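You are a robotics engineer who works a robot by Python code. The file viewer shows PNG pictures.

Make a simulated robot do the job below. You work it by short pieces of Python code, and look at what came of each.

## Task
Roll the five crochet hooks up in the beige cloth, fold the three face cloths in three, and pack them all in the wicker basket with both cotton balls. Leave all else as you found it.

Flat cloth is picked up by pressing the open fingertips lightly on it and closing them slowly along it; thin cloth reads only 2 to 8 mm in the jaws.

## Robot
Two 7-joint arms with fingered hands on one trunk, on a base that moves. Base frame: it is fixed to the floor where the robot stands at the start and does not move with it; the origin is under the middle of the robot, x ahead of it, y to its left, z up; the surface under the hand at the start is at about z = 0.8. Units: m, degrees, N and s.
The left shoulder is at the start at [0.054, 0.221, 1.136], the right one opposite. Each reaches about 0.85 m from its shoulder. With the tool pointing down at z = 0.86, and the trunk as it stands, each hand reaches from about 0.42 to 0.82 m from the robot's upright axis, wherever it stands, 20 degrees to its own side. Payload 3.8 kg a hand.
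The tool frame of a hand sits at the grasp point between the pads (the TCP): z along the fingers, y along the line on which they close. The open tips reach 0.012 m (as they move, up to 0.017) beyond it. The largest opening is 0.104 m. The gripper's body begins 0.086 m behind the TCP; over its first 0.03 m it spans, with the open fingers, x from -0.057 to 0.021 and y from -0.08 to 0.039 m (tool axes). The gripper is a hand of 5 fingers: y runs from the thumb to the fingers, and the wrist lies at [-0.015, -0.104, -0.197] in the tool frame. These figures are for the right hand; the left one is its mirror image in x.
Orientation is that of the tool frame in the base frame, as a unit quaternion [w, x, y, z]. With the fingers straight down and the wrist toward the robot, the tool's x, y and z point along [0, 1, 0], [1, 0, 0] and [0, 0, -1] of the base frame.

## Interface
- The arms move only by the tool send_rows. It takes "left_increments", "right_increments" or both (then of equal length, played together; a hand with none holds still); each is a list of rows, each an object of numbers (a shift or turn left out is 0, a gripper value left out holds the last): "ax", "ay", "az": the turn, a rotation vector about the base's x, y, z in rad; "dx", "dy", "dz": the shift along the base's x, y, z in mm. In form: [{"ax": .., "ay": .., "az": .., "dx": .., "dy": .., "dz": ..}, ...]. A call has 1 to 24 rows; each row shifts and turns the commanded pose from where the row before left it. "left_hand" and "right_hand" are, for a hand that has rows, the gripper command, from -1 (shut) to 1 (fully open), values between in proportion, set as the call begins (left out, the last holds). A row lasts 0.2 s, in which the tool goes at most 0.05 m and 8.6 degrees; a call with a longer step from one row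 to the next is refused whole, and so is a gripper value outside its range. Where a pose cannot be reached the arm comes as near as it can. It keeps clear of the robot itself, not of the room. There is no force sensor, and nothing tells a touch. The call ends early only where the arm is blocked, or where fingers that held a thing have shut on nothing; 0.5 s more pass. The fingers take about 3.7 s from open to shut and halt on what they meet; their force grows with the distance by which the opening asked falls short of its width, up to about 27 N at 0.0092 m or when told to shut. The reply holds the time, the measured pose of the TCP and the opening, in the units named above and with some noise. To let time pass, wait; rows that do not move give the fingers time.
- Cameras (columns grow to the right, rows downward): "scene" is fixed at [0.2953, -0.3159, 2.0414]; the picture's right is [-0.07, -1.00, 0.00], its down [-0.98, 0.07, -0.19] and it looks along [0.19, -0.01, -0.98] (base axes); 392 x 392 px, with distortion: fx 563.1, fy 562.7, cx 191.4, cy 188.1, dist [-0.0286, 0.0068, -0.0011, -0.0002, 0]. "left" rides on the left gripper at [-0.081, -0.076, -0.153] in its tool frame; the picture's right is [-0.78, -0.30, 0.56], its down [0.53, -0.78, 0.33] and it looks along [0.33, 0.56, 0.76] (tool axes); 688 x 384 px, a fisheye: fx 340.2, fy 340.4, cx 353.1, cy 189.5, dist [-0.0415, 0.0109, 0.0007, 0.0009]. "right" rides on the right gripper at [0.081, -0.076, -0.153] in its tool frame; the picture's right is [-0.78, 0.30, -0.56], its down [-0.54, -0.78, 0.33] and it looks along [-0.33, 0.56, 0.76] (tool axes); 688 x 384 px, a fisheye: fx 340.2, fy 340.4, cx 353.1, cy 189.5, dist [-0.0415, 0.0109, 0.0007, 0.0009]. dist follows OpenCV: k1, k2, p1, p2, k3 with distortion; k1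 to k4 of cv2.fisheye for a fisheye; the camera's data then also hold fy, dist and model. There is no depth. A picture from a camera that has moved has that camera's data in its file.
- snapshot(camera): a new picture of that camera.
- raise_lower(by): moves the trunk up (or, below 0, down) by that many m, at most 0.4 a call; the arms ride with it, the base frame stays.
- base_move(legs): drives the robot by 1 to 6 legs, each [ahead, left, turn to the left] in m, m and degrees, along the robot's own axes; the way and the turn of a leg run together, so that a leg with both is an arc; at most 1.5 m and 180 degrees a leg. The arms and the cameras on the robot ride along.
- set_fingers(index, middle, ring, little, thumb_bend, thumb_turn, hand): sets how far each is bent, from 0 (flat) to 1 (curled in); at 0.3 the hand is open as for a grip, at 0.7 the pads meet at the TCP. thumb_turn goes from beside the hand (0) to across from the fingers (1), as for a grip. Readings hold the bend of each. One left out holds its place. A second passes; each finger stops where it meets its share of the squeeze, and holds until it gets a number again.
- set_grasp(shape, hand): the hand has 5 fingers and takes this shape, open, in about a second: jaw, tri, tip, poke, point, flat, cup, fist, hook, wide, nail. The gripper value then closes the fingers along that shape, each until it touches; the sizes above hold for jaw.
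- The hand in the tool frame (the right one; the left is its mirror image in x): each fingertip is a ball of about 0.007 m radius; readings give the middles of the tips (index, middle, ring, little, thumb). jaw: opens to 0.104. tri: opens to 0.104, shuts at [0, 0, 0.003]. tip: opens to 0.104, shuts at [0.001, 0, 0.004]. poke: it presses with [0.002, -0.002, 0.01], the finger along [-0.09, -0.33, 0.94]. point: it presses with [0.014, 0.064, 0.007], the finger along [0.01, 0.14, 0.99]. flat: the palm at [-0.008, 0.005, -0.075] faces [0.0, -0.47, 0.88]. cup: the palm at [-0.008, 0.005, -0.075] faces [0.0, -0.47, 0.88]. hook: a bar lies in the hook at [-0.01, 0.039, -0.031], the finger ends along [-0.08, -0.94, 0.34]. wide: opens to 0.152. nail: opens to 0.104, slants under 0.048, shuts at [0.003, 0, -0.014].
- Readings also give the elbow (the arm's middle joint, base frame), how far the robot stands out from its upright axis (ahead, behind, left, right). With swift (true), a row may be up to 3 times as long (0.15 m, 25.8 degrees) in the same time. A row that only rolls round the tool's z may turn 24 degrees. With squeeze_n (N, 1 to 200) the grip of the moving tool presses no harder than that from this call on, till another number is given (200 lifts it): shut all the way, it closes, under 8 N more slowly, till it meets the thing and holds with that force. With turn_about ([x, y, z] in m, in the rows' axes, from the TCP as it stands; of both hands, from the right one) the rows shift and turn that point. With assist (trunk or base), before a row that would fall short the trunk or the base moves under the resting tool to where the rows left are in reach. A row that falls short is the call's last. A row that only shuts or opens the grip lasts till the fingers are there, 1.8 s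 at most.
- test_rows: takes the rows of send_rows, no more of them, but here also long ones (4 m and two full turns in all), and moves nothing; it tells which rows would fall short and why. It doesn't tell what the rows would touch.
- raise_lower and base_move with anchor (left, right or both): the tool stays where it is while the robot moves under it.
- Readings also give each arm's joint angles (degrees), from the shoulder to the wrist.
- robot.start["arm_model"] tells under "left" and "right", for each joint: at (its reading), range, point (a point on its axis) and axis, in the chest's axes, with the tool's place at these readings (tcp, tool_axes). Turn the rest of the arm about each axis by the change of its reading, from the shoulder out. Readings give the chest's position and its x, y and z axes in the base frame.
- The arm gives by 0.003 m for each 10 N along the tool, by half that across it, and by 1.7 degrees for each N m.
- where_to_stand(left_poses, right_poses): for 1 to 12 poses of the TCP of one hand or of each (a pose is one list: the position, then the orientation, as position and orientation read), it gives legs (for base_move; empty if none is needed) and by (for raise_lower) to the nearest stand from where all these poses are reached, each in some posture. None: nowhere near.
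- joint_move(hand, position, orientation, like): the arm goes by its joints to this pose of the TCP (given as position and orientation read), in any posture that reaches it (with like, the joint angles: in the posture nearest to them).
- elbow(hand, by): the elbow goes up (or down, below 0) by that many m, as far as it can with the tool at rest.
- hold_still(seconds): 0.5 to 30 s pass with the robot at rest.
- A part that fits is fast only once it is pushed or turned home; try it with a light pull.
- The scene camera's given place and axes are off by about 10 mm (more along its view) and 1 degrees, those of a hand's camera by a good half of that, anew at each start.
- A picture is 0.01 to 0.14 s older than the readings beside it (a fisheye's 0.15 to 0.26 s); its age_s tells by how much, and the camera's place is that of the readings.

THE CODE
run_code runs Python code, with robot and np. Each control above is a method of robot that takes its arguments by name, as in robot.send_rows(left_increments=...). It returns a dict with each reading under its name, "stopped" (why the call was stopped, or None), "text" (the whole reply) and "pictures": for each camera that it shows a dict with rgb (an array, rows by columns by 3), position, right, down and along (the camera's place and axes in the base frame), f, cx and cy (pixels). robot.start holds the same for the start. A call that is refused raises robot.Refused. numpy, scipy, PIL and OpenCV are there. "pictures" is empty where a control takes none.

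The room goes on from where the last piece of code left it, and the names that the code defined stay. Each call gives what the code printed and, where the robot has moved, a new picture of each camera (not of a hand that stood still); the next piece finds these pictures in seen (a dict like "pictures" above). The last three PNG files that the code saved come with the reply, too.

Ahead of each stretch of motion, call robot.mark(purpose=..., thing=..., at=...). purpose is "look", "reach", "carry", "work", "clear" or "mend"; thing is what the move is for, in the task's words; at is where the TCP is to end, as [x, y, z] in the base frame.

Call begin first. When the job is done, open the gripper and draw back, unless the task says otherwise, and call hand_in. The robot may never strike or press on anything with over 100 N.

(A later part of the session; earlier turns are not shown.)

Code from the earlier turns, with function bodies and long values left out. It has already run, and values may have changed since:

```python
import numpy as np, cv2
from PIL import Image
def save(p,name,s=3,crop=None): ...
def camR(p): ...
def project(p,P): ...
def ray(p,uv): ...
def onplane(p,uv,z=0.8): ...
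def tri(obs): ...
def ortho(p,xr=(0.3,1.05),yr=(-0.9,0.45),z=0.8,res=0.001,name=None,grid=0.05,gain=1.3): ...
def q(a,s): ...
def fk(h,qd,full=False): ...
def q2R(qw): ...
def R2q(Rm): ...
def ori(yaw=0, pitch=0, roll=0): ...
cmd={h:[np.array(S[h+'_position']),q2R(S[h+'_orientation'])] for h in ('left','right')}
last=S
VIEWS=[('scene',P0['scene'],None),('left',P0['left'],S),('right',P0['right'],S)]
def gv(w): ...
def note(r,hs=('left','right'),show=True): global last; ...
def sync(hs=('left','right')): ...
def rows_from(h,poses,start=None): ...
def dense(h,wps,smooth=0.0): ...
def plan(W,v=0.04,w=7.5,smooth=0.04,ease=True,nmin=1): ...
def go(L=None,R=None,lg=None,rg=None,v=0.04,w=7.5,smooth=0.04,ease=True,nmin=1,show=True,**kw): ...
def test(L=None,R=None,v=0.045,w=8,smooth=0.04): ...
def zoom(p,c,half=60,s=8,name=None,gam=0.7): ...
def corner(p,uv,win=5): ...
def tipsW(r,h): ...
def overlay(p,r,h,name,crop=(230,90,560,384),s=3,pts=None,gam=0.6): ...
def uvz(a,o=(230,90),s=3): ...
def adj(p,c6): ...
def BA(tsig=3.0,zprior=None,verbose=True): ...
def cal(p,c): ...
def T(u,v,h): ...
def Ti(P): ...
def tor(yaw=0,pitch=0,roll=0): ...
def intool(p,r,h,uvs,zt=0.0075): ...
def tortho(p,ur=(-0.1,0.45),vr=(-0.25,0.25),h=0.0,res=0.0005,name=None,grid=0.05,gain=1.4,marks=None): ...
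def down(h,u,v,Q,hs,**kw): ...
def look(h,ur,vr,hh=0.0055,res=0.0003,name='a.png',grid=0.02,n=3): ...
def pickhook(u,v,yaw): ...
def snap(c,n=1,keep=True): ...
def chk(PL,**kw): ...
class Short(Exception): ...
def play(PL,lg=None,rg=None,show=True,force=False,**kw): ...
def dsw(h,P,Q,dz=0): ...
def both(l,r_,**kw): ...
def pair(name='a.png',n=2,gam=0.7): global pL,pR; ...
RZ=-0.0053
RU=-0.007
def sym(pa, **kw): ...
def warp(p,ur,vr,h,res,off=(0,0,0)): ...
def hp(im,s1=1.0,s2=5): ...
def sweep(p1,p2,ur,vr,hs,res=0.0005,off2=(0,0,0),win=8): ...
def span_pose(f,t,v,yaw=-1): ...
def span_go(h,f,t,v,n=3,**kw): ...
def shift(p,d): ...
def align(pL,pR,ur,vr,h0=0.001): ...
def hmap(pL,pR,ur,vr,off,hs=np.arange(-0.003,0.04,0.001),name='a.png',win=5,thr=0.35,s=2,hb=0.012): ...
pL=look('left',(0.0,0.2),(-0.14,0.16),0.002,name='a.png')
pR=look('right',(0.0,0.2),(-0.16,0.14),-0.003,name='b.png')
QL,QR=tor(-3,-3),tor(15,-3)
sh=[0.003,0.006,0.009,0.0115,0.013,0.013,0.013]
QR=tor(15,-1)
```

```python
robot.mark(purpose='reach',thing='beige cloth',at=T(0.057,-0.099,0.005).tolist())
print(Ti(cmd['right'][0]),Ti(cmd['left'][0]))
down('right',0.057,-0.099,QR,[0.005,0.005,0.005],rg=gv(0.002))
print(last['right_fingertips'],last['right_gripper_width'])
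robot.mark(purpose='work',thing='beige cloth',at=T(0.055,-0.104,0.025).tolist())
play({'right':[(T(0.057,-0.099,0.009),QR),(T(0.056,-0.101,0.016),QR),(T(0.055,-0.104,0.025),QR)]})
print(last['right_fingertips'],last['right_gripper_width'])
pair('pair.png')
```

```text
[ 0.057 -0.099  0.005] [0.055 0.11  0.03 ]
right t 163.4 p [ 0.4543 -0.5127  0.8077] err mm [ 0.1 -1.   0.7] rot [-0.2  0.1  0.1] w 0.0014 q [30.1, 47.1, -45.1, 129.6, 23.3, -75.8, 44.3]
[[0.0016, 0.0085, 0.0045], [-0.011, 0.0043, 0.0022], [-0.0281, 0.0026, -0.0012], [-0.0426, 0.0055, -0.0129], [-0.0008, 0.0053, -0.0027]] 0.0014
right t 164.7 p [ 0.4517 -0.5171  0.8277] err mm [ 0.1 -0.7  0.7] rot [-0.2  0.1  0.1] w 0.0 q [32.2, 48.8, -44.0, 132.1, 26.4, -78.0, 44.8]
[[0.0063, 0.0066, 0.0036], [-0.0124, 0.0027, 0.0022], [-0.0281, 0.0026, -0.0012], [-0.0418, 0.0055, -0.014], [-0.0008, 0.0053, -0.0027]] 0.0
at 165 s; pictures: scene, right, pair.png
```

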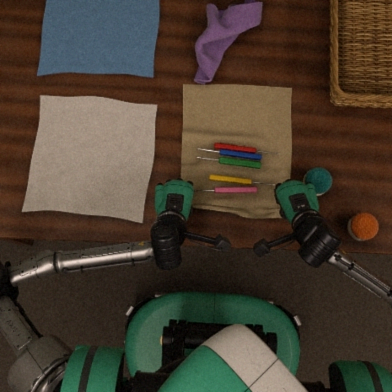

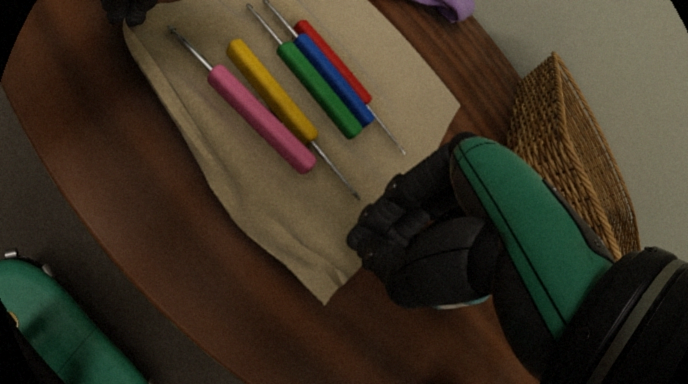

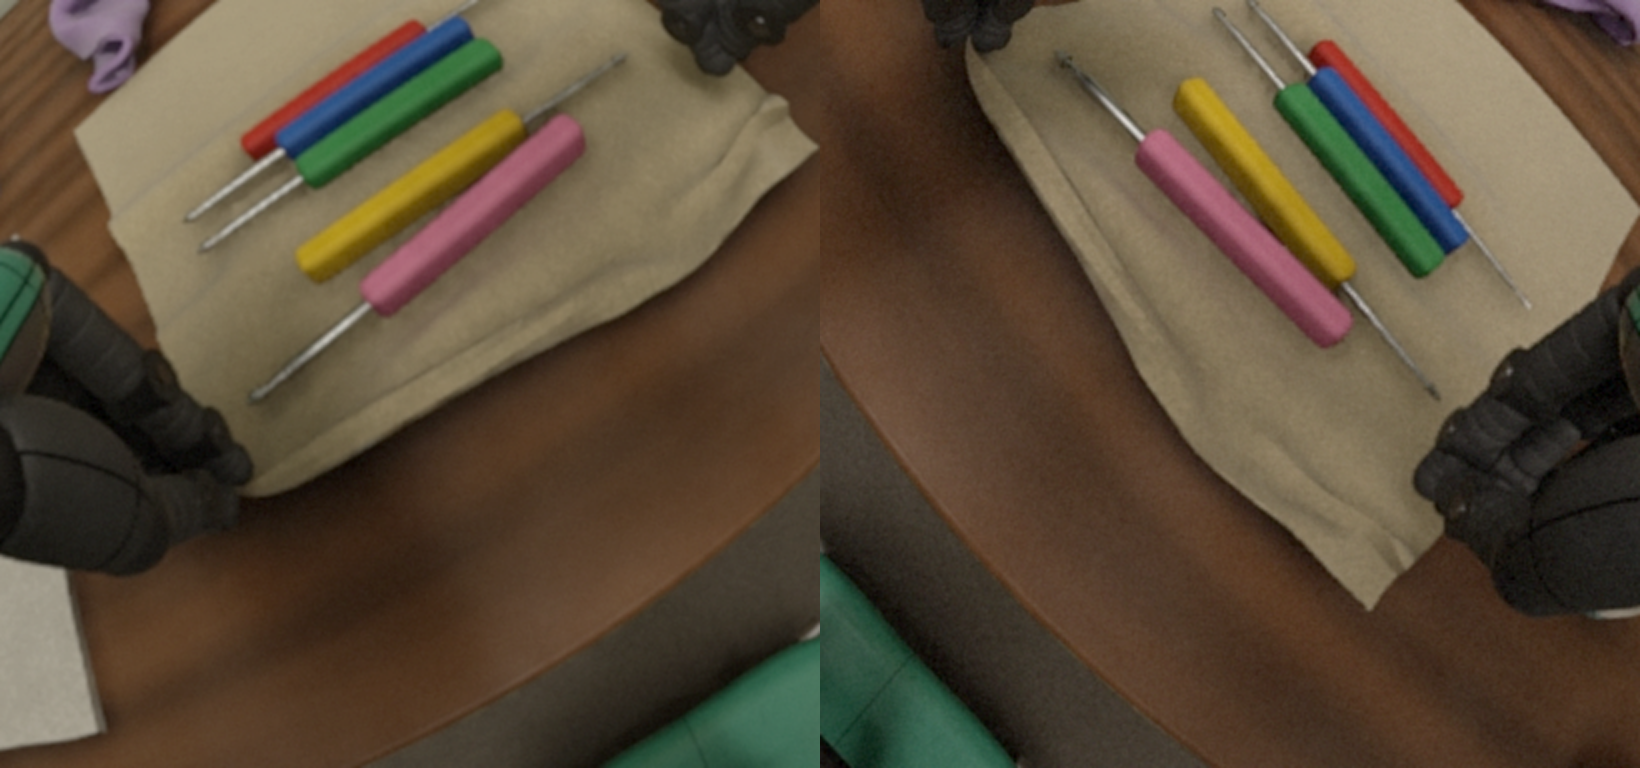

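```python
a=tortho(pR,ur=(-0.01,0.22),vr=(-0.17,0.14),h=0.003,res=0.0004,grid=0.02,marks=[Ti(t) for t in tipsW(last,'right')])
b=tortho(pL,ur=(-0.01,0.22),vr=(-0.17,0.14),h=0.003,res=0.0004,grid=0.02,marks=[Ti(t) for t in tipsW(last,'left')])
Image.fromarray(np.hstack([b,a])).save('o.png')
# history of fingertips vs opening
import collections
rows=[]
for c,p,l in VIEWS:
    for h in ('left','right'):
        if l.get(h+'_shape')=='jaw' and h+'_fingertips' in l:
            rows.append((h,l[h+'_gripper_width'],tuple(map(tuple,l[h+'_fingertips'])),l[h+'_position'][2]))
seen_=set()
for r_ in sorted(rows,key=lambda x:x[1]):
    if r_[:3] in seen_: continue
    seen_.add(r_[:3]); print(r_[0],r_[1],'z',r_[3],'idx',r_[2][0],'mid',r_[2][1],'ring',r_[2][2],'th',r_[2][4])
```

```text
Traceback (most recent call last):
  File "code75", line 9, in <module>
    if l.get(h+'_shape')=='jaw' and h+'_fingertips' in l:
       ^^^^^
AttributeError: 'NoneType' object has no attribute 'get'
at 165 s; pictures: o.png
```

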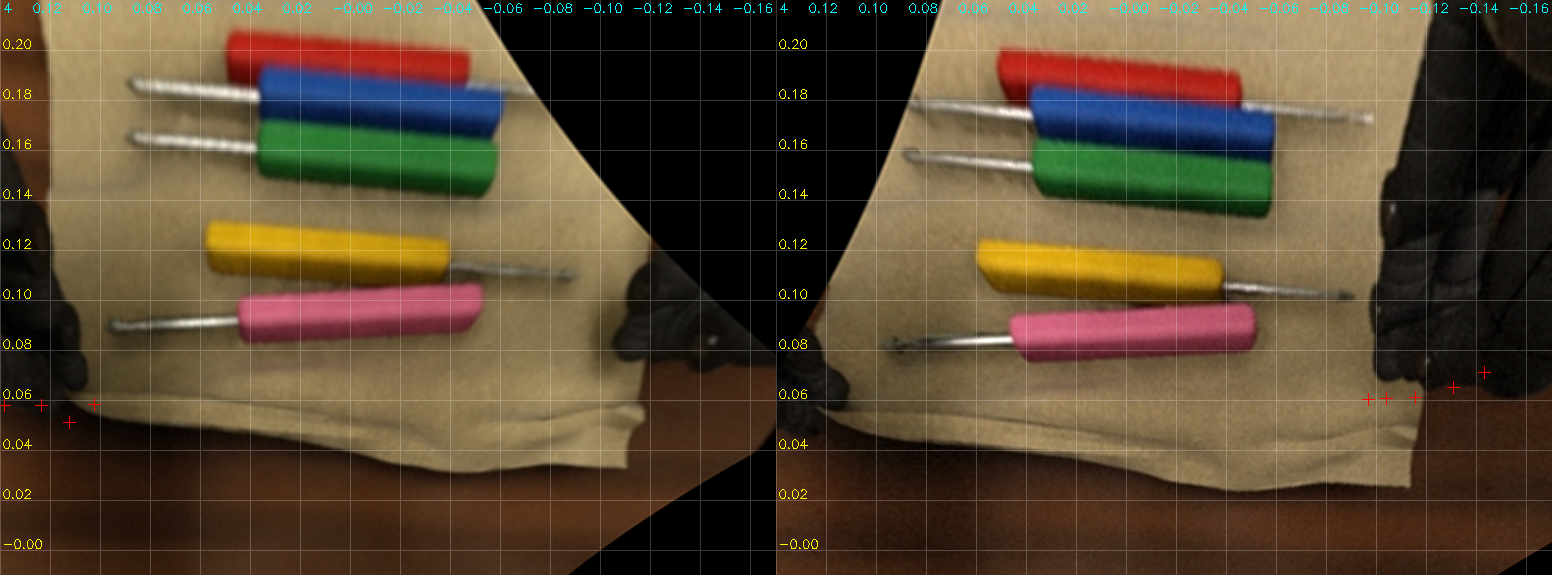

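```python
rows=[]
for c,p,l in VIEWS:
    if not l: continue
    for h in ('left','right'):
        if l.get(h+'_shape')=='jaw' and h+'_fingertips' in l:
            rows.append((h,l[h+'_gripper_width'],tuple(map(tuple,l[h+'_fingertips'])),l[h+'_position'][2],l['time_s']))
seen_=set()
for r_ in sorted(rows,key=lambda x:x[1]):
    if r_[:3] in seen_: continue
    seen_.add(r_[:3]); print(r_[0][0],r_[1],'t',r_[4],'z',r_[3],'idx',r_[2][0],'mid',r_[2][1],'ring',r_[2][2],'th',r_[2][4])
```

```text
-0.0002, -0.0019, 0.0027)
l 0.0 t 160.1 z 0.8315 idx (-0.0077, 0.0026, 0.0041) mid (0.0138, 0.0011, 0.0041) ring (0.0283, 0.0005, 0.0013) th (0.002, -0.0049, 0.0028)
r 0.0 t 164.7 z 0.8277 idx (0.0063, 0.0066, 0.0036) mid (-0.0124, 0.0027, 0.0022) ring (-0.0281, 0.0026, -0.0012) th (-0.0008, 0.0053, -0.0027)
l 0.0032 t 137.8 z 0.835 idx (-0.0063, 0.0088, 0.0034) mid (0.0116, 0.0093, 0.0036) ring (0.0263, 0.0104, 0.0007) th (-0.0001, -0.0105, 0.0029)
l 0.0035 t 144.0 z 0.8124 idx (-0.0063, 0.0088, 0.0034) mid (0.0116, 0.0093, 0.0036) ring (0.0263, 0.0104, 0.0007) th (-0.0001, -0.0105, 0.0029)
l 0.0046 t 149.8 z 0.8139 idx (-0.006, 0.0071, 0.0033) mid (0.0116, 0.0093, 0.0036) ring (0.0263, 0.0104, 0.0007) th (0.0003, -0.0089, 0.0029)
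r 0.0059 t 161.8 z 0.8079 idx (0.0063, 0.0081, 0.0024) mid (-0.0104, 0.0079, 0.003) ring (-0.0282, 0.0059, -0.0001) th (0.0006, -0.0038, 0.0008)
l 0.0078 t 65.7 z 0.8518 idx (-0.0061, 0.0113, 0.0038) mid (0.0113, 0.0104, 0.0044) ring (0.0268, 0.0079, 0.0014) th (-0.0002, -0.014, 0.003)
l 0.0084 t 7.4 z 0.8145 idx (-0.0063, 0.0117, 0.0045) mid (0.011, 0.0126, 0.0033) ring (0.0273, 0.0109, 0.0003) th (-0.0001, -0.0123, 0.0033)
l 0.0084 t 8.9 z 0.88 idx (-0.0065, 0.0123, 0.0042) mid (0.011, 0.0126, 0.0033) ring (0.0273, 0.0109, 0.0003) th (-0.0015, -0.0138, 0.0031)
l 0.0089 t 22.6 z 0.8301 idx (-0.0056, 0.0119, 0.0041) mid (0.0112, 0.012, 0.003) ring (0.0283, 0.0084, 0.0009) th (-0.0002, -0.0133, 0.003)
l 0.0092 t 51.8 z 0.8474 idx (-0.0067, 0.0122, 0.0035) mid (0.0103, 0.011, 0.0044) ring (0.0286, 0.0103, 0.0003) th (-0.0003, -0.0137, 0.0029)
l 0.0095 t 13.2 z 0.8472 idx (-0.0065, 0.0123, 0.0042) mid (0.011, 0.0126, 0.0033) ring (0.0273, 0.0109, 0.0003) th (0.0001, -0.0131, 0.0034)
l 0.0113 t 38.5 z 0.8421 idx (-0.0057, 0.0121, 0.0038) mid (0.0111, 0.0114, 0.0037) ring (0.0281, 0.0105, 0.0) th (0.0006, -0.014, 0.0017)
l 0.0173 t 112.5 z 0.8288 idx (-0.0053, 0.0157, 0.0035) mid (0.011, 0.0158, 0.004) ring (0.0276, 0.0156, 0.0011) th (0.0001, -0.0162, 0.0026)
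l 0.0227 t 19.5 z 0.8371 idx (-0.0058, 0.0204, 0.0042) mid (0.0106, 0.0191, 0.0037) ring (0.0283, 0.02, 0.0002) th (-0.0001, -0.0196, 0.0025)
l 0.0235 t 5.6 z 0.8156 idx (-0.0056, 0.0194, 0.004) mid (0.0103, 0.0191, 0.004) ring (0.0267, 0.019, 0.0004) th (0.0003, -0.02, 0.0036)
l 0.0243 t 59.1 z 0.8383 idx (-0.0067, 0.0202, 0.0038) mid (0.0112, 0.0191, 0.0036) ring (0.0269, 0.0211, -0.001) th (0.0, -0.0217, 0.0027)
l 0.0254 t 124.3 z 0.8437 idx (-0.0059, 0.0194, 0.0039) mid (0.0106, 0.0196, 0.0037) ring (0.0282, 0.0201, 0.0) th (0.0003, -0.0212, 0.0025)
l 0.0265 t 70.0 z 0.8718 idx (-0.0066, 0.0198, 0.0042) mid (0.0125, 0.0207, 0.004) ring (0.0266, 0.0209, 0.0014) th (-0.0003, -0.0211, 0.0024)
l 0.027 t 117.4 z 0.8439 idx (-0.0059, 0.0209, 0.0036) mid (0.0113, 0.0211, 0.0036) ring (0.0281, 0.0217, 0.0007) th (0.0004, -0.0214, 0.003)
l 0.0273 t 32.1 z 0.8376 idx (-0.006, 0.0195, 0.0035) mid (0.0122, 0.0197, 0.0025) ring (0.0265, 0.0212, 0.0007) th (0.0, -0.0213, 0.0036)
l 0.0273 t 45.3 z 0.838 idx (-0.0062, 0.02, 0.0042) mid (0.0108, 0.0202, 0.0042) ring (0.0284, 0.0202, 0.0) th (0.0002, -0.0216, 0.0026)
r 0.0273 t 117.4 z 0.8389 idx (0.006, 0.0207, 0.0038) mid (-0.0101, 0.0205, 0.0045) ring (-0.0267, 0.0218, 0.0013) th (0.0004, -0.0212, 0.003)
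r 0.0275 t 124.3 z 0.8338 idx (0.0063, 0.0196, 0.0042) mid (-0.0108, 0.0205, 0.0038) ring (-0.0283, 0.0201, 0.0005) th (0.0006, -0.0215, 0.0027)
r 0.0281 t 96.8 z 0.8234 idx (0.0048, 0.0219, 0.0045) mid (-0.0113, 0.022, 0.003) ring (-0.0272, 0.0229, 0.0012) th (0.0, -0.0229, 0.003)
r 0.0286 t 142.6 z 0.8051 idx (0.0059, 0.0225, 0.0041) mid (-0.0107, 0.0225, 0.0046) ring (-0.0269, 0.0227, 0.0005) th (-0.0004, -0.0231, 0.0039)
r 0.0289 t 144.0 z 0.8049 idx (0.0059, 0.0225, 0.0041) mid (-0.0107, 0.0225, 0.0046) ring (-0.0269, 0.0227, 0.0005) th (-0.0002, -0.0233, 0.0037)
l 0.0289 t 153.5 z 0.8399 idx (-0.006, 0.0218, 0.0042) mid (0.0114, 0.0228, 0.004) ring (0.0274, 0.0227, 0.0014) th (0.0, -0.0231, 0.0034)
r 0.0292 t 146.0 z 0.8049 idx (0.0059, 0.0225, 0.0041) mid (-0.0107, 0.0225, 0.0046) ring (-0.0269, 0.0227, 0.0005) th (-0.0002, -0.0233, 0.0037)
l 0.0292 t 154.7 z 0.8145 idx (-0.006, 0.0218, 0.0042) mid (0.0114, 0.0228, 0.004) ring (0.0274, 0.0227, 0.0014) th (0.0, -0.0231, 0.0034)
l 0.0297 t 125.6 z 0.8154 idx (-0.0066, 0.0216, 0.0051) mid (0.0117, 0.0223, 0.0038) ring (0.0283, 0.0225, -0.0002) th (-0.0009, -0.0232, 0.0028)
r 0.0297 t 153.5 z 0.8352 idx (0.0059, 0.0225, 0.0041) mid (-0.0107, 0.0225, 0.0046) ring (-0.0269, 0.0227, 0.0005) th (-0.0002, -0.0224, 0.003)
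l 0.03 t 96.8 z 0.8283 idx (-0.0061, 0.0213, 0.0039) mid (0.0117, 0.0225, 0.0048) ring (0.0281, 0.0227, -0.0002) th (0.0, -0.0231, 0.0029)
r 0.03 t 154.7 z 0.8092 idx (0.0059, 0.0225, 0.0041) mid (-0.0107, 0.0225, 0.0046) ring (-0.0269, 0.0227, 0.0005) th (-0.0002, -0.0224, 0.003)
l 0.0305 t 134.1 z 0.8472 idx (-0.0054, 0.022, 0.0038) mid (0.0109, 0.0221, 0.0029) ring (0.0272, 0.0226, -0.0003) th (-0.0003, -0.0228, 0.003)
r 0.0305 t 148.3 z 0.8047 idx (0.0059, 0.0225, 0.0041) mid (-0.0107, 0.0225, 0.0046) ring (-0.0269, 0.0227, 0.0005) th (-0.0002, -0.0233, 0.0037)
r 0.0308 t 134.1 z 0.8412 idx (0.0059, 0.0225, 0.0041) mid (-0.0107, 0.0225, 0.0046) ring (-0.0269, 0.0227, 0.0005) th (-0.0001, -0.0225, 0.0026)
r 0.0308 t 149.8 z 0.8048 idx (0.0059, 0.0225, 0.0041) mid (-0.0107, 0.0225, 0.0046) ring (-0.0269, 0.0227, 0.0005) th (0.001, -0.0239, 0.003)
l 0.0313 t 84.1 z 0.8145 idx (-0.0063, 0.0239, 0.0037) mid (0.0113, 0.0233, 0.0038) ring (0.0267, 0.024, -0.0001) th (-0.0002, -0.0233, 0.0029)
r 0.0313 t 125.6 z 0.8085 idx (0.0066, 0.0223, 0.004) mid (-0.0124, 0.0221, 0.0023) ring (-0.0274, 0.0233, -0.0004) th (0.0006, -0.0215, 0.0027)
r 0.0316 t 81.6 z 0.84 idx (0.0054, 0.0232, 0.0043) mid (-0.0114, 0.0224, 0.004) ring (-0.0269, 0.0247, 0.0006) th (0.0001, -0.0241, 0.0032)
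l 0.0321 t 79.1 z 0.8626 idx (-0.0064, 0.0218, 0.0033) mid (0.0113, 0.0233, 0.0038) ring (0.0267, 0.024, -0.0001) th (-0.0004, -0.0214, 0.0026)
r 0.0324 t 79.1 z 0.9442 idx (0.0064, 0.0205, 0.0046) mid (-0.0114, 0.0224, 0.004) ring (-0.0269, 0.0247, 0.0006) th (0.001, -0.0217, 0.0019)
l 0.0327 t 81.6 z 0.8395 idx (-0.0063, 0.0239, 0.0037) mid (0.0113, 0.0233, 0.0038) ring (0.0267, 0.024, -0.0001) th (-0.0004, -0.0232, 0.0028)
r 0.034 t 160.1 z 0.808 idx (0.0057, 0.0239, 0.0046) mid (-0.0105, 0.0245, 0.0046) ring (-0.0281, 0.0246, 0.0012) th (-0.0004, -0.025, 0.0024)
l 0.0346 t 4.8 z 0.8153 idx (-0.0061, 0.0241, 0.004) mid (0.0112, 0.0197, 0.0015) ring (0.0268, 0.0238, -0.0007) th (0.0003, -0.025, 0.0031)
l 0.0348 t 3.5 z 0.8342 idx (-0.0061, 0.0241, 0.004) mid (0.0108, 0.0238, 0.0028) ring (0.0268, 0.0238, -0.0007) th (0.0003, -0.025, 0.0031)
l 0.041 t 109.2 z 0.8236 idx (-0.0058, 0.0257, 0.0039) mid (0.0106, 0.0269, 0.0042) ring (0.0281, 0.0244, 0.0012) th (0.0009, -0.0312, 0.0028)
l 0.0454 t 1.9 z 0.9298 idx (-0.0062, 0.0296, 0.0049) mid (0.0115, 0.0288, 0.0037) ring (0.0268, 0.0296, 0.0001) th (0.0003, -0.0299, 0.0027)
l 0.0516 t 107.8 z 0.8225 idx (-0.0068, 0.0325, 0.0043) mid (0.0108, 0.0317, 0.0041) ring (0.0276, 0.0307, 0.0001) th (0.0001, -0.0332, 0.0036)
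l 0.0651 t 103.0 z 0.8184 idx (-0.006, 0.0395, 0.0044) mid (0.0109, 0.0403, 0.0037) ring (0.0275, 0.0393, 0.0008) th (-0.0011, -0.0386, 0.0039)
l 0.0683 t 76.1 z 0.8183 idx (-0.0062, 0.0424, 0.0035) mid (0.0105, 0.0437, 0.0036) ring (0.0266, 0.0404, -0.0005) th (-0.0005, -0.0403, 0.0033)
l 0.0859 t 74.0 z 0.8203 idx (-0.006, 0.0502, 0.0034) mid (0.0109, 0.0503, 0.0042) ring (0.0267, 0.0506, 0.0001) th (-0.0004, -0.051, 0.003)
l 0.0972 t 100.8 z 0.817 idx (-0.0059, 0.0572, 0.0038) mid (0.01, 0.0563, 0.0041) ring (0.0277, 0.0572, -0.0001) th (-0.0004, -0.0572, 0.0021)
l 0.1037 t 0.0 z 0.9605 idx (-0.006, 0.058, 0.0023) mid (0.0105, 0.0591, 0.0038) ring (0.0272, 0.0594, -0.0002) th (0.001, -0.0582, 0.0019)
r 0.1037 t 0.0 z 0.9609 idx (0.0047, 0.058, 0.0027) mid (-0.0113, 0.0591, 0.0035) ring (-0.0281, 0.0595, -0.0004) th (0.0, -0.0592, 0.0018)
at 165 s; pictures: none, as the robot has not moved
```

```python
robot.mark(purpose='mend',thing='beige cloth',at=T(0.056,-0.099,0.003).tolist())
play({'right':[(T(0.055+0.001*i/6,-0.104+0.005*i/6,h_),QR) for i,h_ in enumerate([0.024,0.022,0.020,0.017,0.013,0.008,0.0035])]},rg=gv(0.036))
print(last['right_fingertips'],last['right_gripper_width'], [Ti(t).round(4).tolist() for t in tipsW(last,'right')])
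```

```text
right t 166.5 p [ 0.4536 -0.5121  0.8077] err mm [ 0.4 -0.5  2.2] rot [-0.2  0.1  0.1] w 0.0362 q [30.9, 47.5, -45.7, 129.8, 23.5, -75.8, 44.9]
[[0.0056, 0.0258, 0.0037], [-0.0113, 0.025, 0.0034], [-0.0281, 0.0247, -0.0006], [-0.0418, 0.027, -0.0124], [-0.0007, -0.0258, 0.0028]] 0.0362 [[0.0799, -0.0873, 0.0024], [0.0836, -0.1038, 0.0027], [0.0876, -0.1201, 0.0067], [0.0932, -0.1328, 0.0186], [0.0317, -0.1068, 0.0025]]
at 167 s; pictures: scene, right
```

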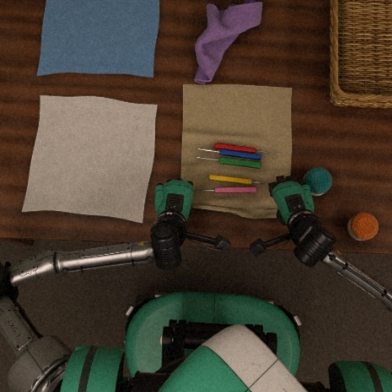

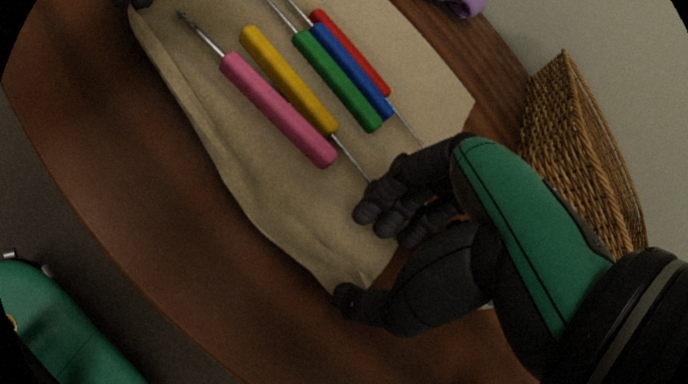

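```python
play({'right':[(T(0.056+0.004*min(i+1,7)/7,-0.099+0.001*min(i+1,7)/7,0.0028),QR) for i in range(9)]},rg=gv(0.002))
print(last['right_fingertips'],last['right_gripper_width'], [Ti(t).round(4).tolist() for t in tipsW(last,'right')])
pair('pair.png')
```

```text
right t 170.3 p [ 0.4572 -0.511   0.8078] err mm [-0.1  0.2  3. ] rot [-0.2  0.   0.1] w 0.0 q [31.4, 46.9, -45.9, 129.1, 23.5, -75.9, 44.6]
[[0.0067, 0.002, 0.0037], [-0.0119, 0.0023, 0.0039], [-0.028, -0.0002, 0.0002], [-0.0435, 0.0024, -0.0117], [-0.001, -0.009, 0.003]] 0.0 [[0.0601, -0.0909, 0.0021], [0.0652, -0.1088, 0.002], [0.0669, -0.125, 0.0057], [0.0733, -0.1392, 0.0177], [0.0515, -0.1012, 0.0027]]
at 170 s; pictures: scene, right, pair.png
```

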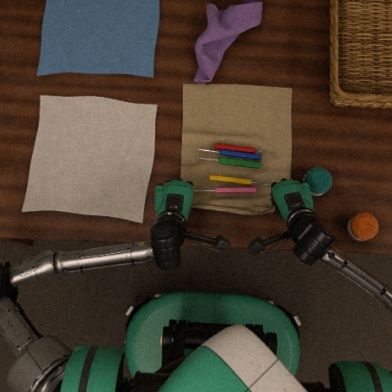

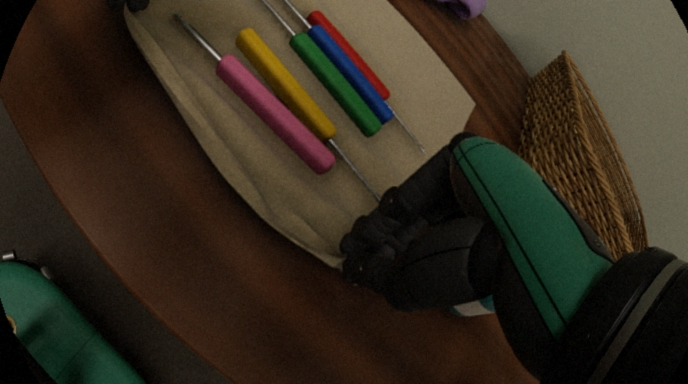

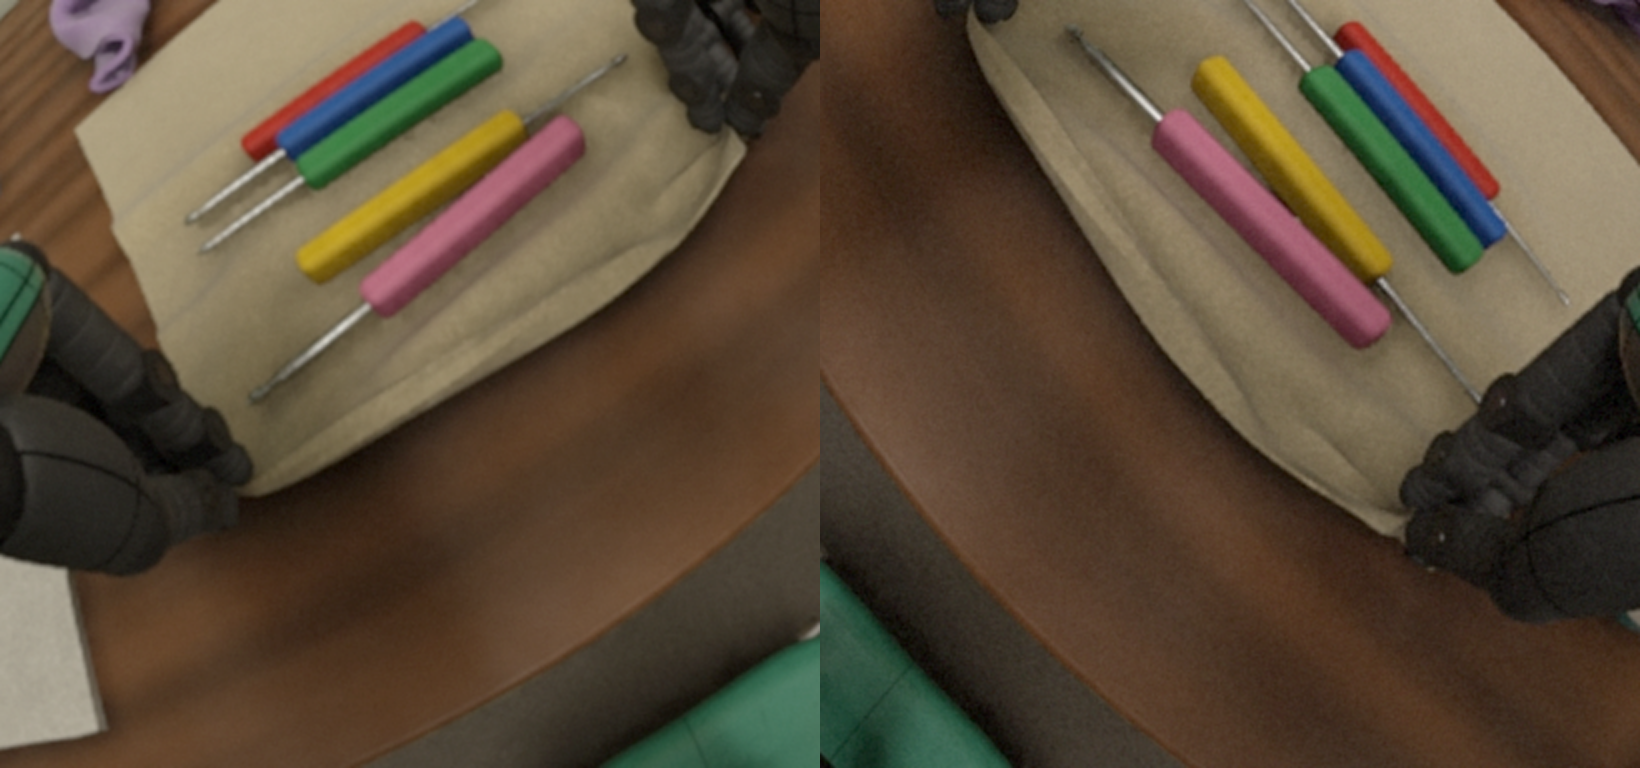

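```python
robot.mark(purpose='work',thing='beige cloth',at=T(0.09,-0.111,0.05).tolist())
both([((0.056,0.110,0.031),QL),((0.058,0.110,0.033),QL),((0.062,0.1105,0.037),QL),((0.070,0.111,0.043),tor(-4,-1)),((0.080,0.111,0.048),tor(-5,1))],
     [((0.060,-0.099,0.008),QR),((0.060,-0.102,0.017),QR),((0.061,-0.105,0.027),QR),((0.065,-0.107,0.036),tor(14,0)),((0.073,-0.108,0.043),tor(13,1))])
print(last['right_fingertips'],last['right_gripper_width'])
pair('pair.png')
```

```text
left t 172.0 p [ 0.5056 -0.3081  0.8504] err mm [ 0.4 -1.4  0.4] rot [ 0.2  0.1 -0.1] w 0.0 q [71.0, 50.6, -77.8, 126.6, 36.7, -79.9, 71.0]
right t 172.0 p [ 0.4695 -0.5226  0.8464] err mm [0.6 0.2 1.4] rot [0.  0.1 0.1] w 0.0 q [36.7, 45.7, -42.3, 128.7, 30.8, -83.0, 43.5]
[[0.0067, 0.002, 0.0037], [-0.0119, 0.0023, 0.0039], [-0.028, -0.0002, 0.0002], [-0.0435, 0.0024, -0.0117], [0.0008, -0.0084, 0.0033]] 0.0
at 172 s; pictures: scene, right, left, pair.png
```

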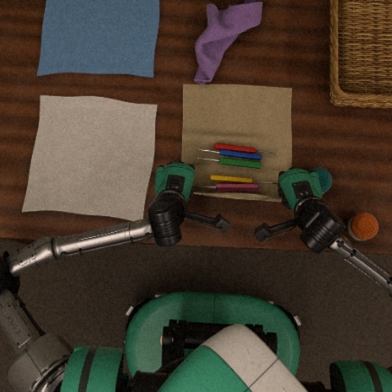

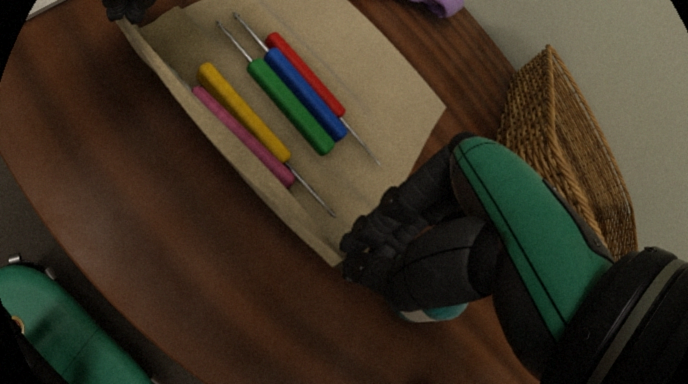

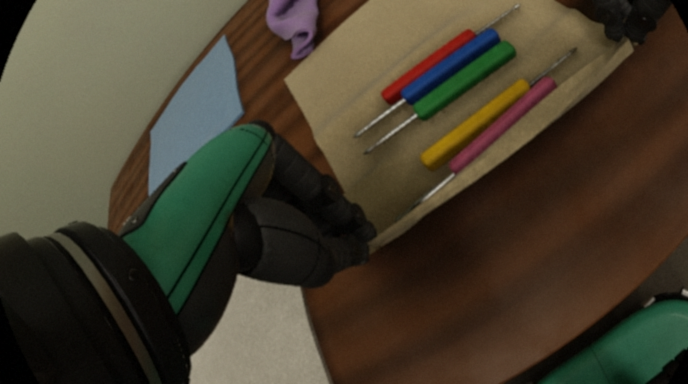

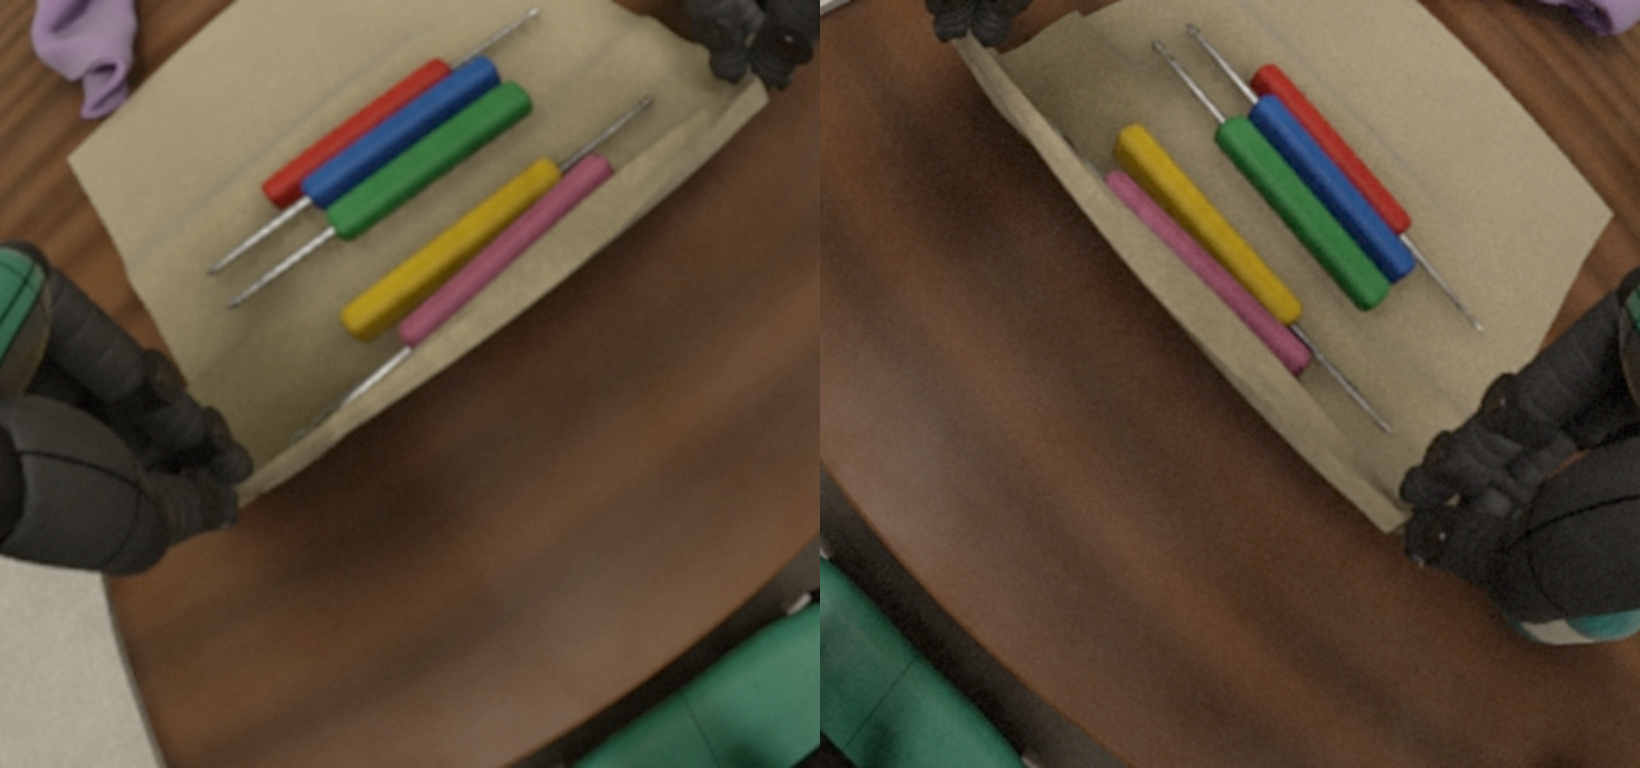

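```python
robot.mark(purpose='work',thing='beige cloth',at=T(0.19,-0.109,0.045).tolist())
us=[0.090,0.103,0.117,0.131,0.145,0.159,0.173,0.186,0.195]
hs=[0.053,0.057,0.060,0.060,0.059,0.057,0.054,0.051,0.049]
ps=np.linspace(3,18,9)
both([((u,0.111,h),tor(-5-0.6*i,p)) for i,(u,h,p) in enumerate(zip(us,hs,ps))],
     [((u+RU,-0.109,h+RZ),tor(13,p)) for u,h,p in zip(us,hs,ps)])
pair('pair.png')
s=cal(snap('scene',4),'scene'); tortho(s,ur=(0.0,0.38),vr=(-0.24,0.2),h=0.015,res=0.0005,name='s.png',grid=0.02)
```

```text
left t 174.4 p [ 0.6201 -0.3233  0.8516] err mm [ 1.  -1.2  0.6] rot [-0.   0.2 -0.1] w 0.0 q [79.8, 32.1, -74.1, 84.7, 61.4, -79.4, 40.8]
right t 174.4 p [ 0.5833 -0.538   0.8471] err mm [0.6 1.2 1.4] rot [ 0.3  0.3 -0.3] w 0.0 q [59.2, 25.9, -44.8, 87.2, 43.2, -91.9, 25.9]
at 175 s; pictures: scene, right, left, pair.png, s.png
```

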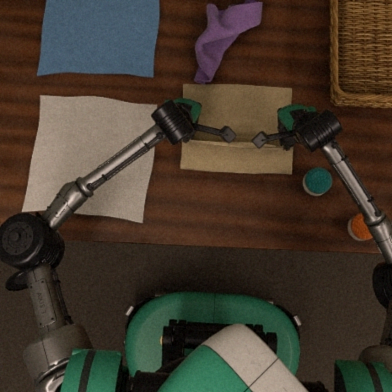

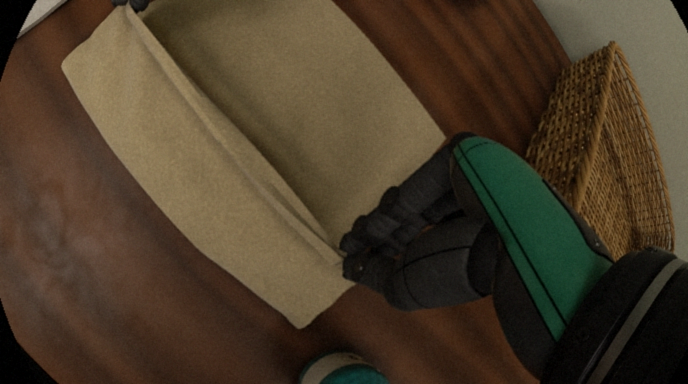

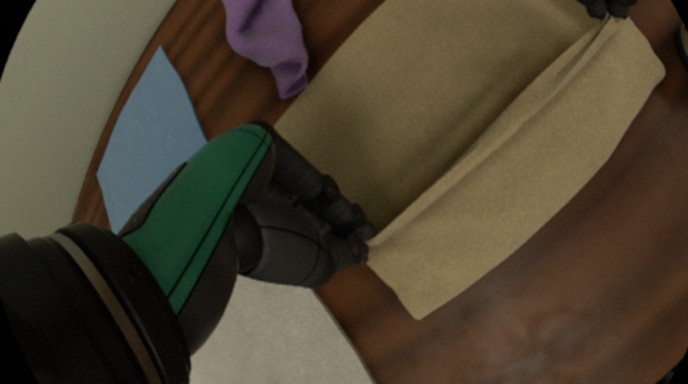

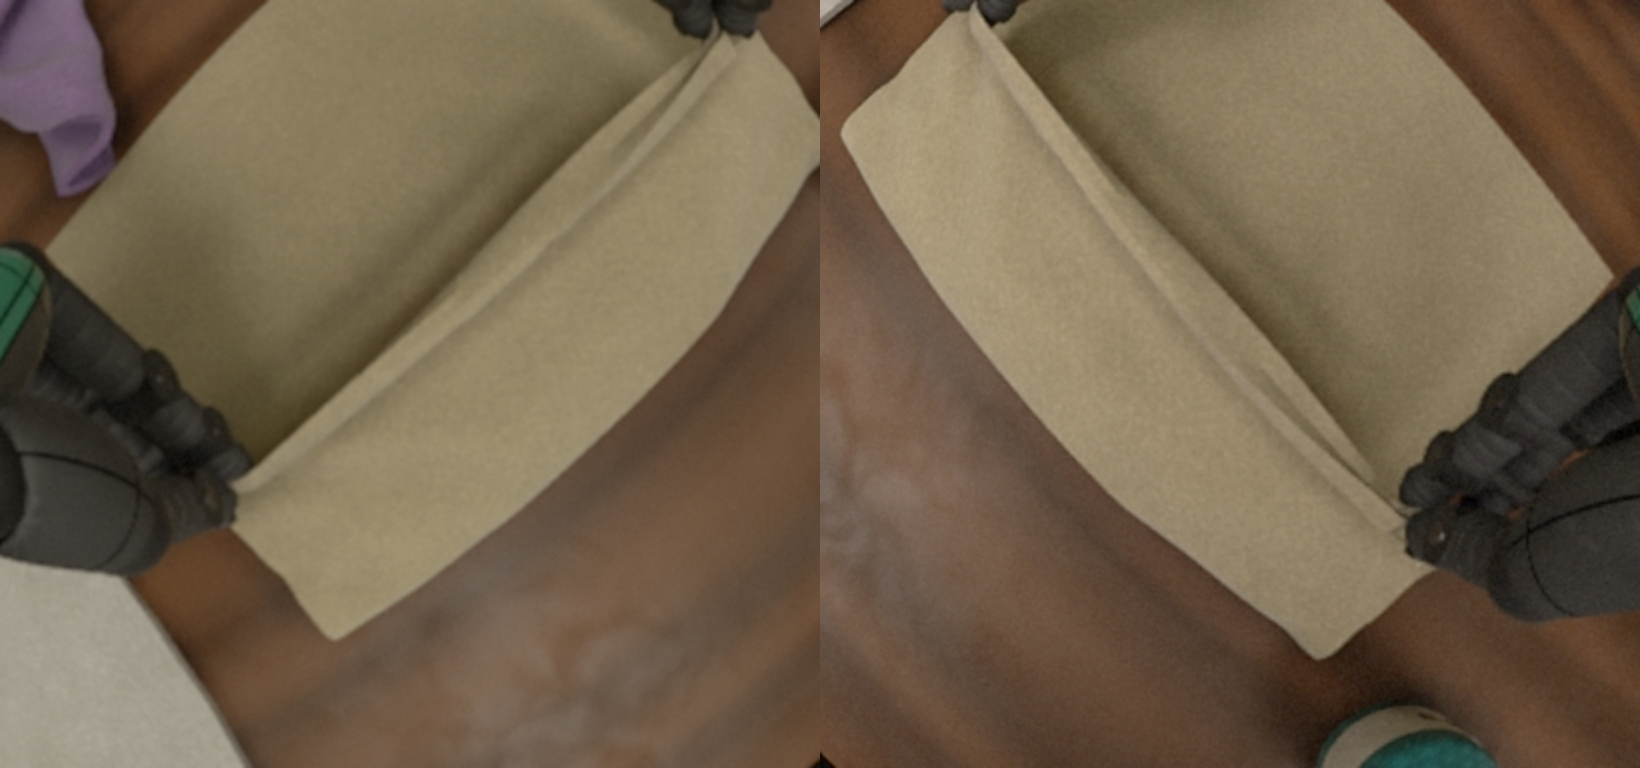

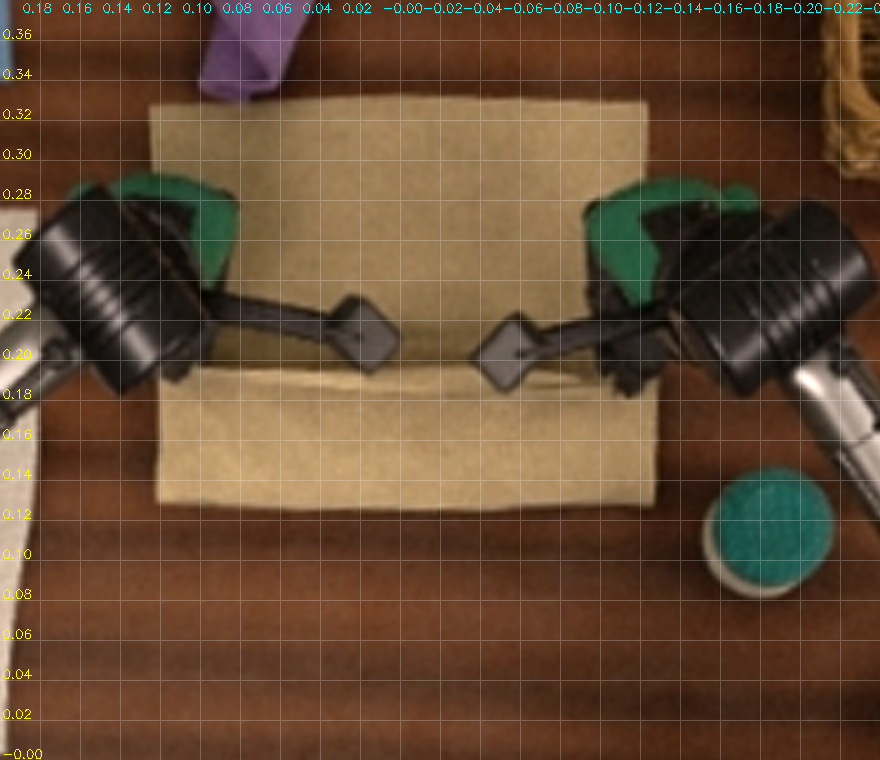

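```python
robot.mark(purpose='work',thing='beige cloth',at=T(0.221,-0.109,0.032).tolist())
us=[0.202,0.210,0.218,0.224,0.228]
hs=[0.048,0.046,0.043,0.040,0.037]
ps=np.linspace(19,22,5)
both([((u,0.111,h),tor(-10,p)) for i,(u,h,p) in enumerate(zip(us,hs,ps))],
     [((u+RU,-0.109,h+RZ),tor(13,p)) for u,h,p in zip(us,hs,ps)])
pair('pair.png')
s=cal(snap('scene',4),'scene'); tortho(s,ur=(0.0,0.38),vr=(-0.24,0.2),h=0.015,res=0.0005,name='s.png',grid=0.02)
```

```text
left t 176.2 p [ 0.6521 -0.3276  0.8392] err mm [ 0.3 -1.1  0.2] rot [-0.1  0.1  0.2] w 0.0 q [81.1, 24.2, -73.7, 68.3, 64.0, -79.2, 32.5]
right t 176.2 p [ 0.6157 -0.5431  0.8345] err mm [0.3 0.5 0.8] rot [ 0.4  0.1 -0. ] w 0.0 q [64.6, 19.7, -46.0, 71.3, 43.8, -90.2, 19.7]
at 177 s; pictures: scene, right, left, pair.png, s.png
```

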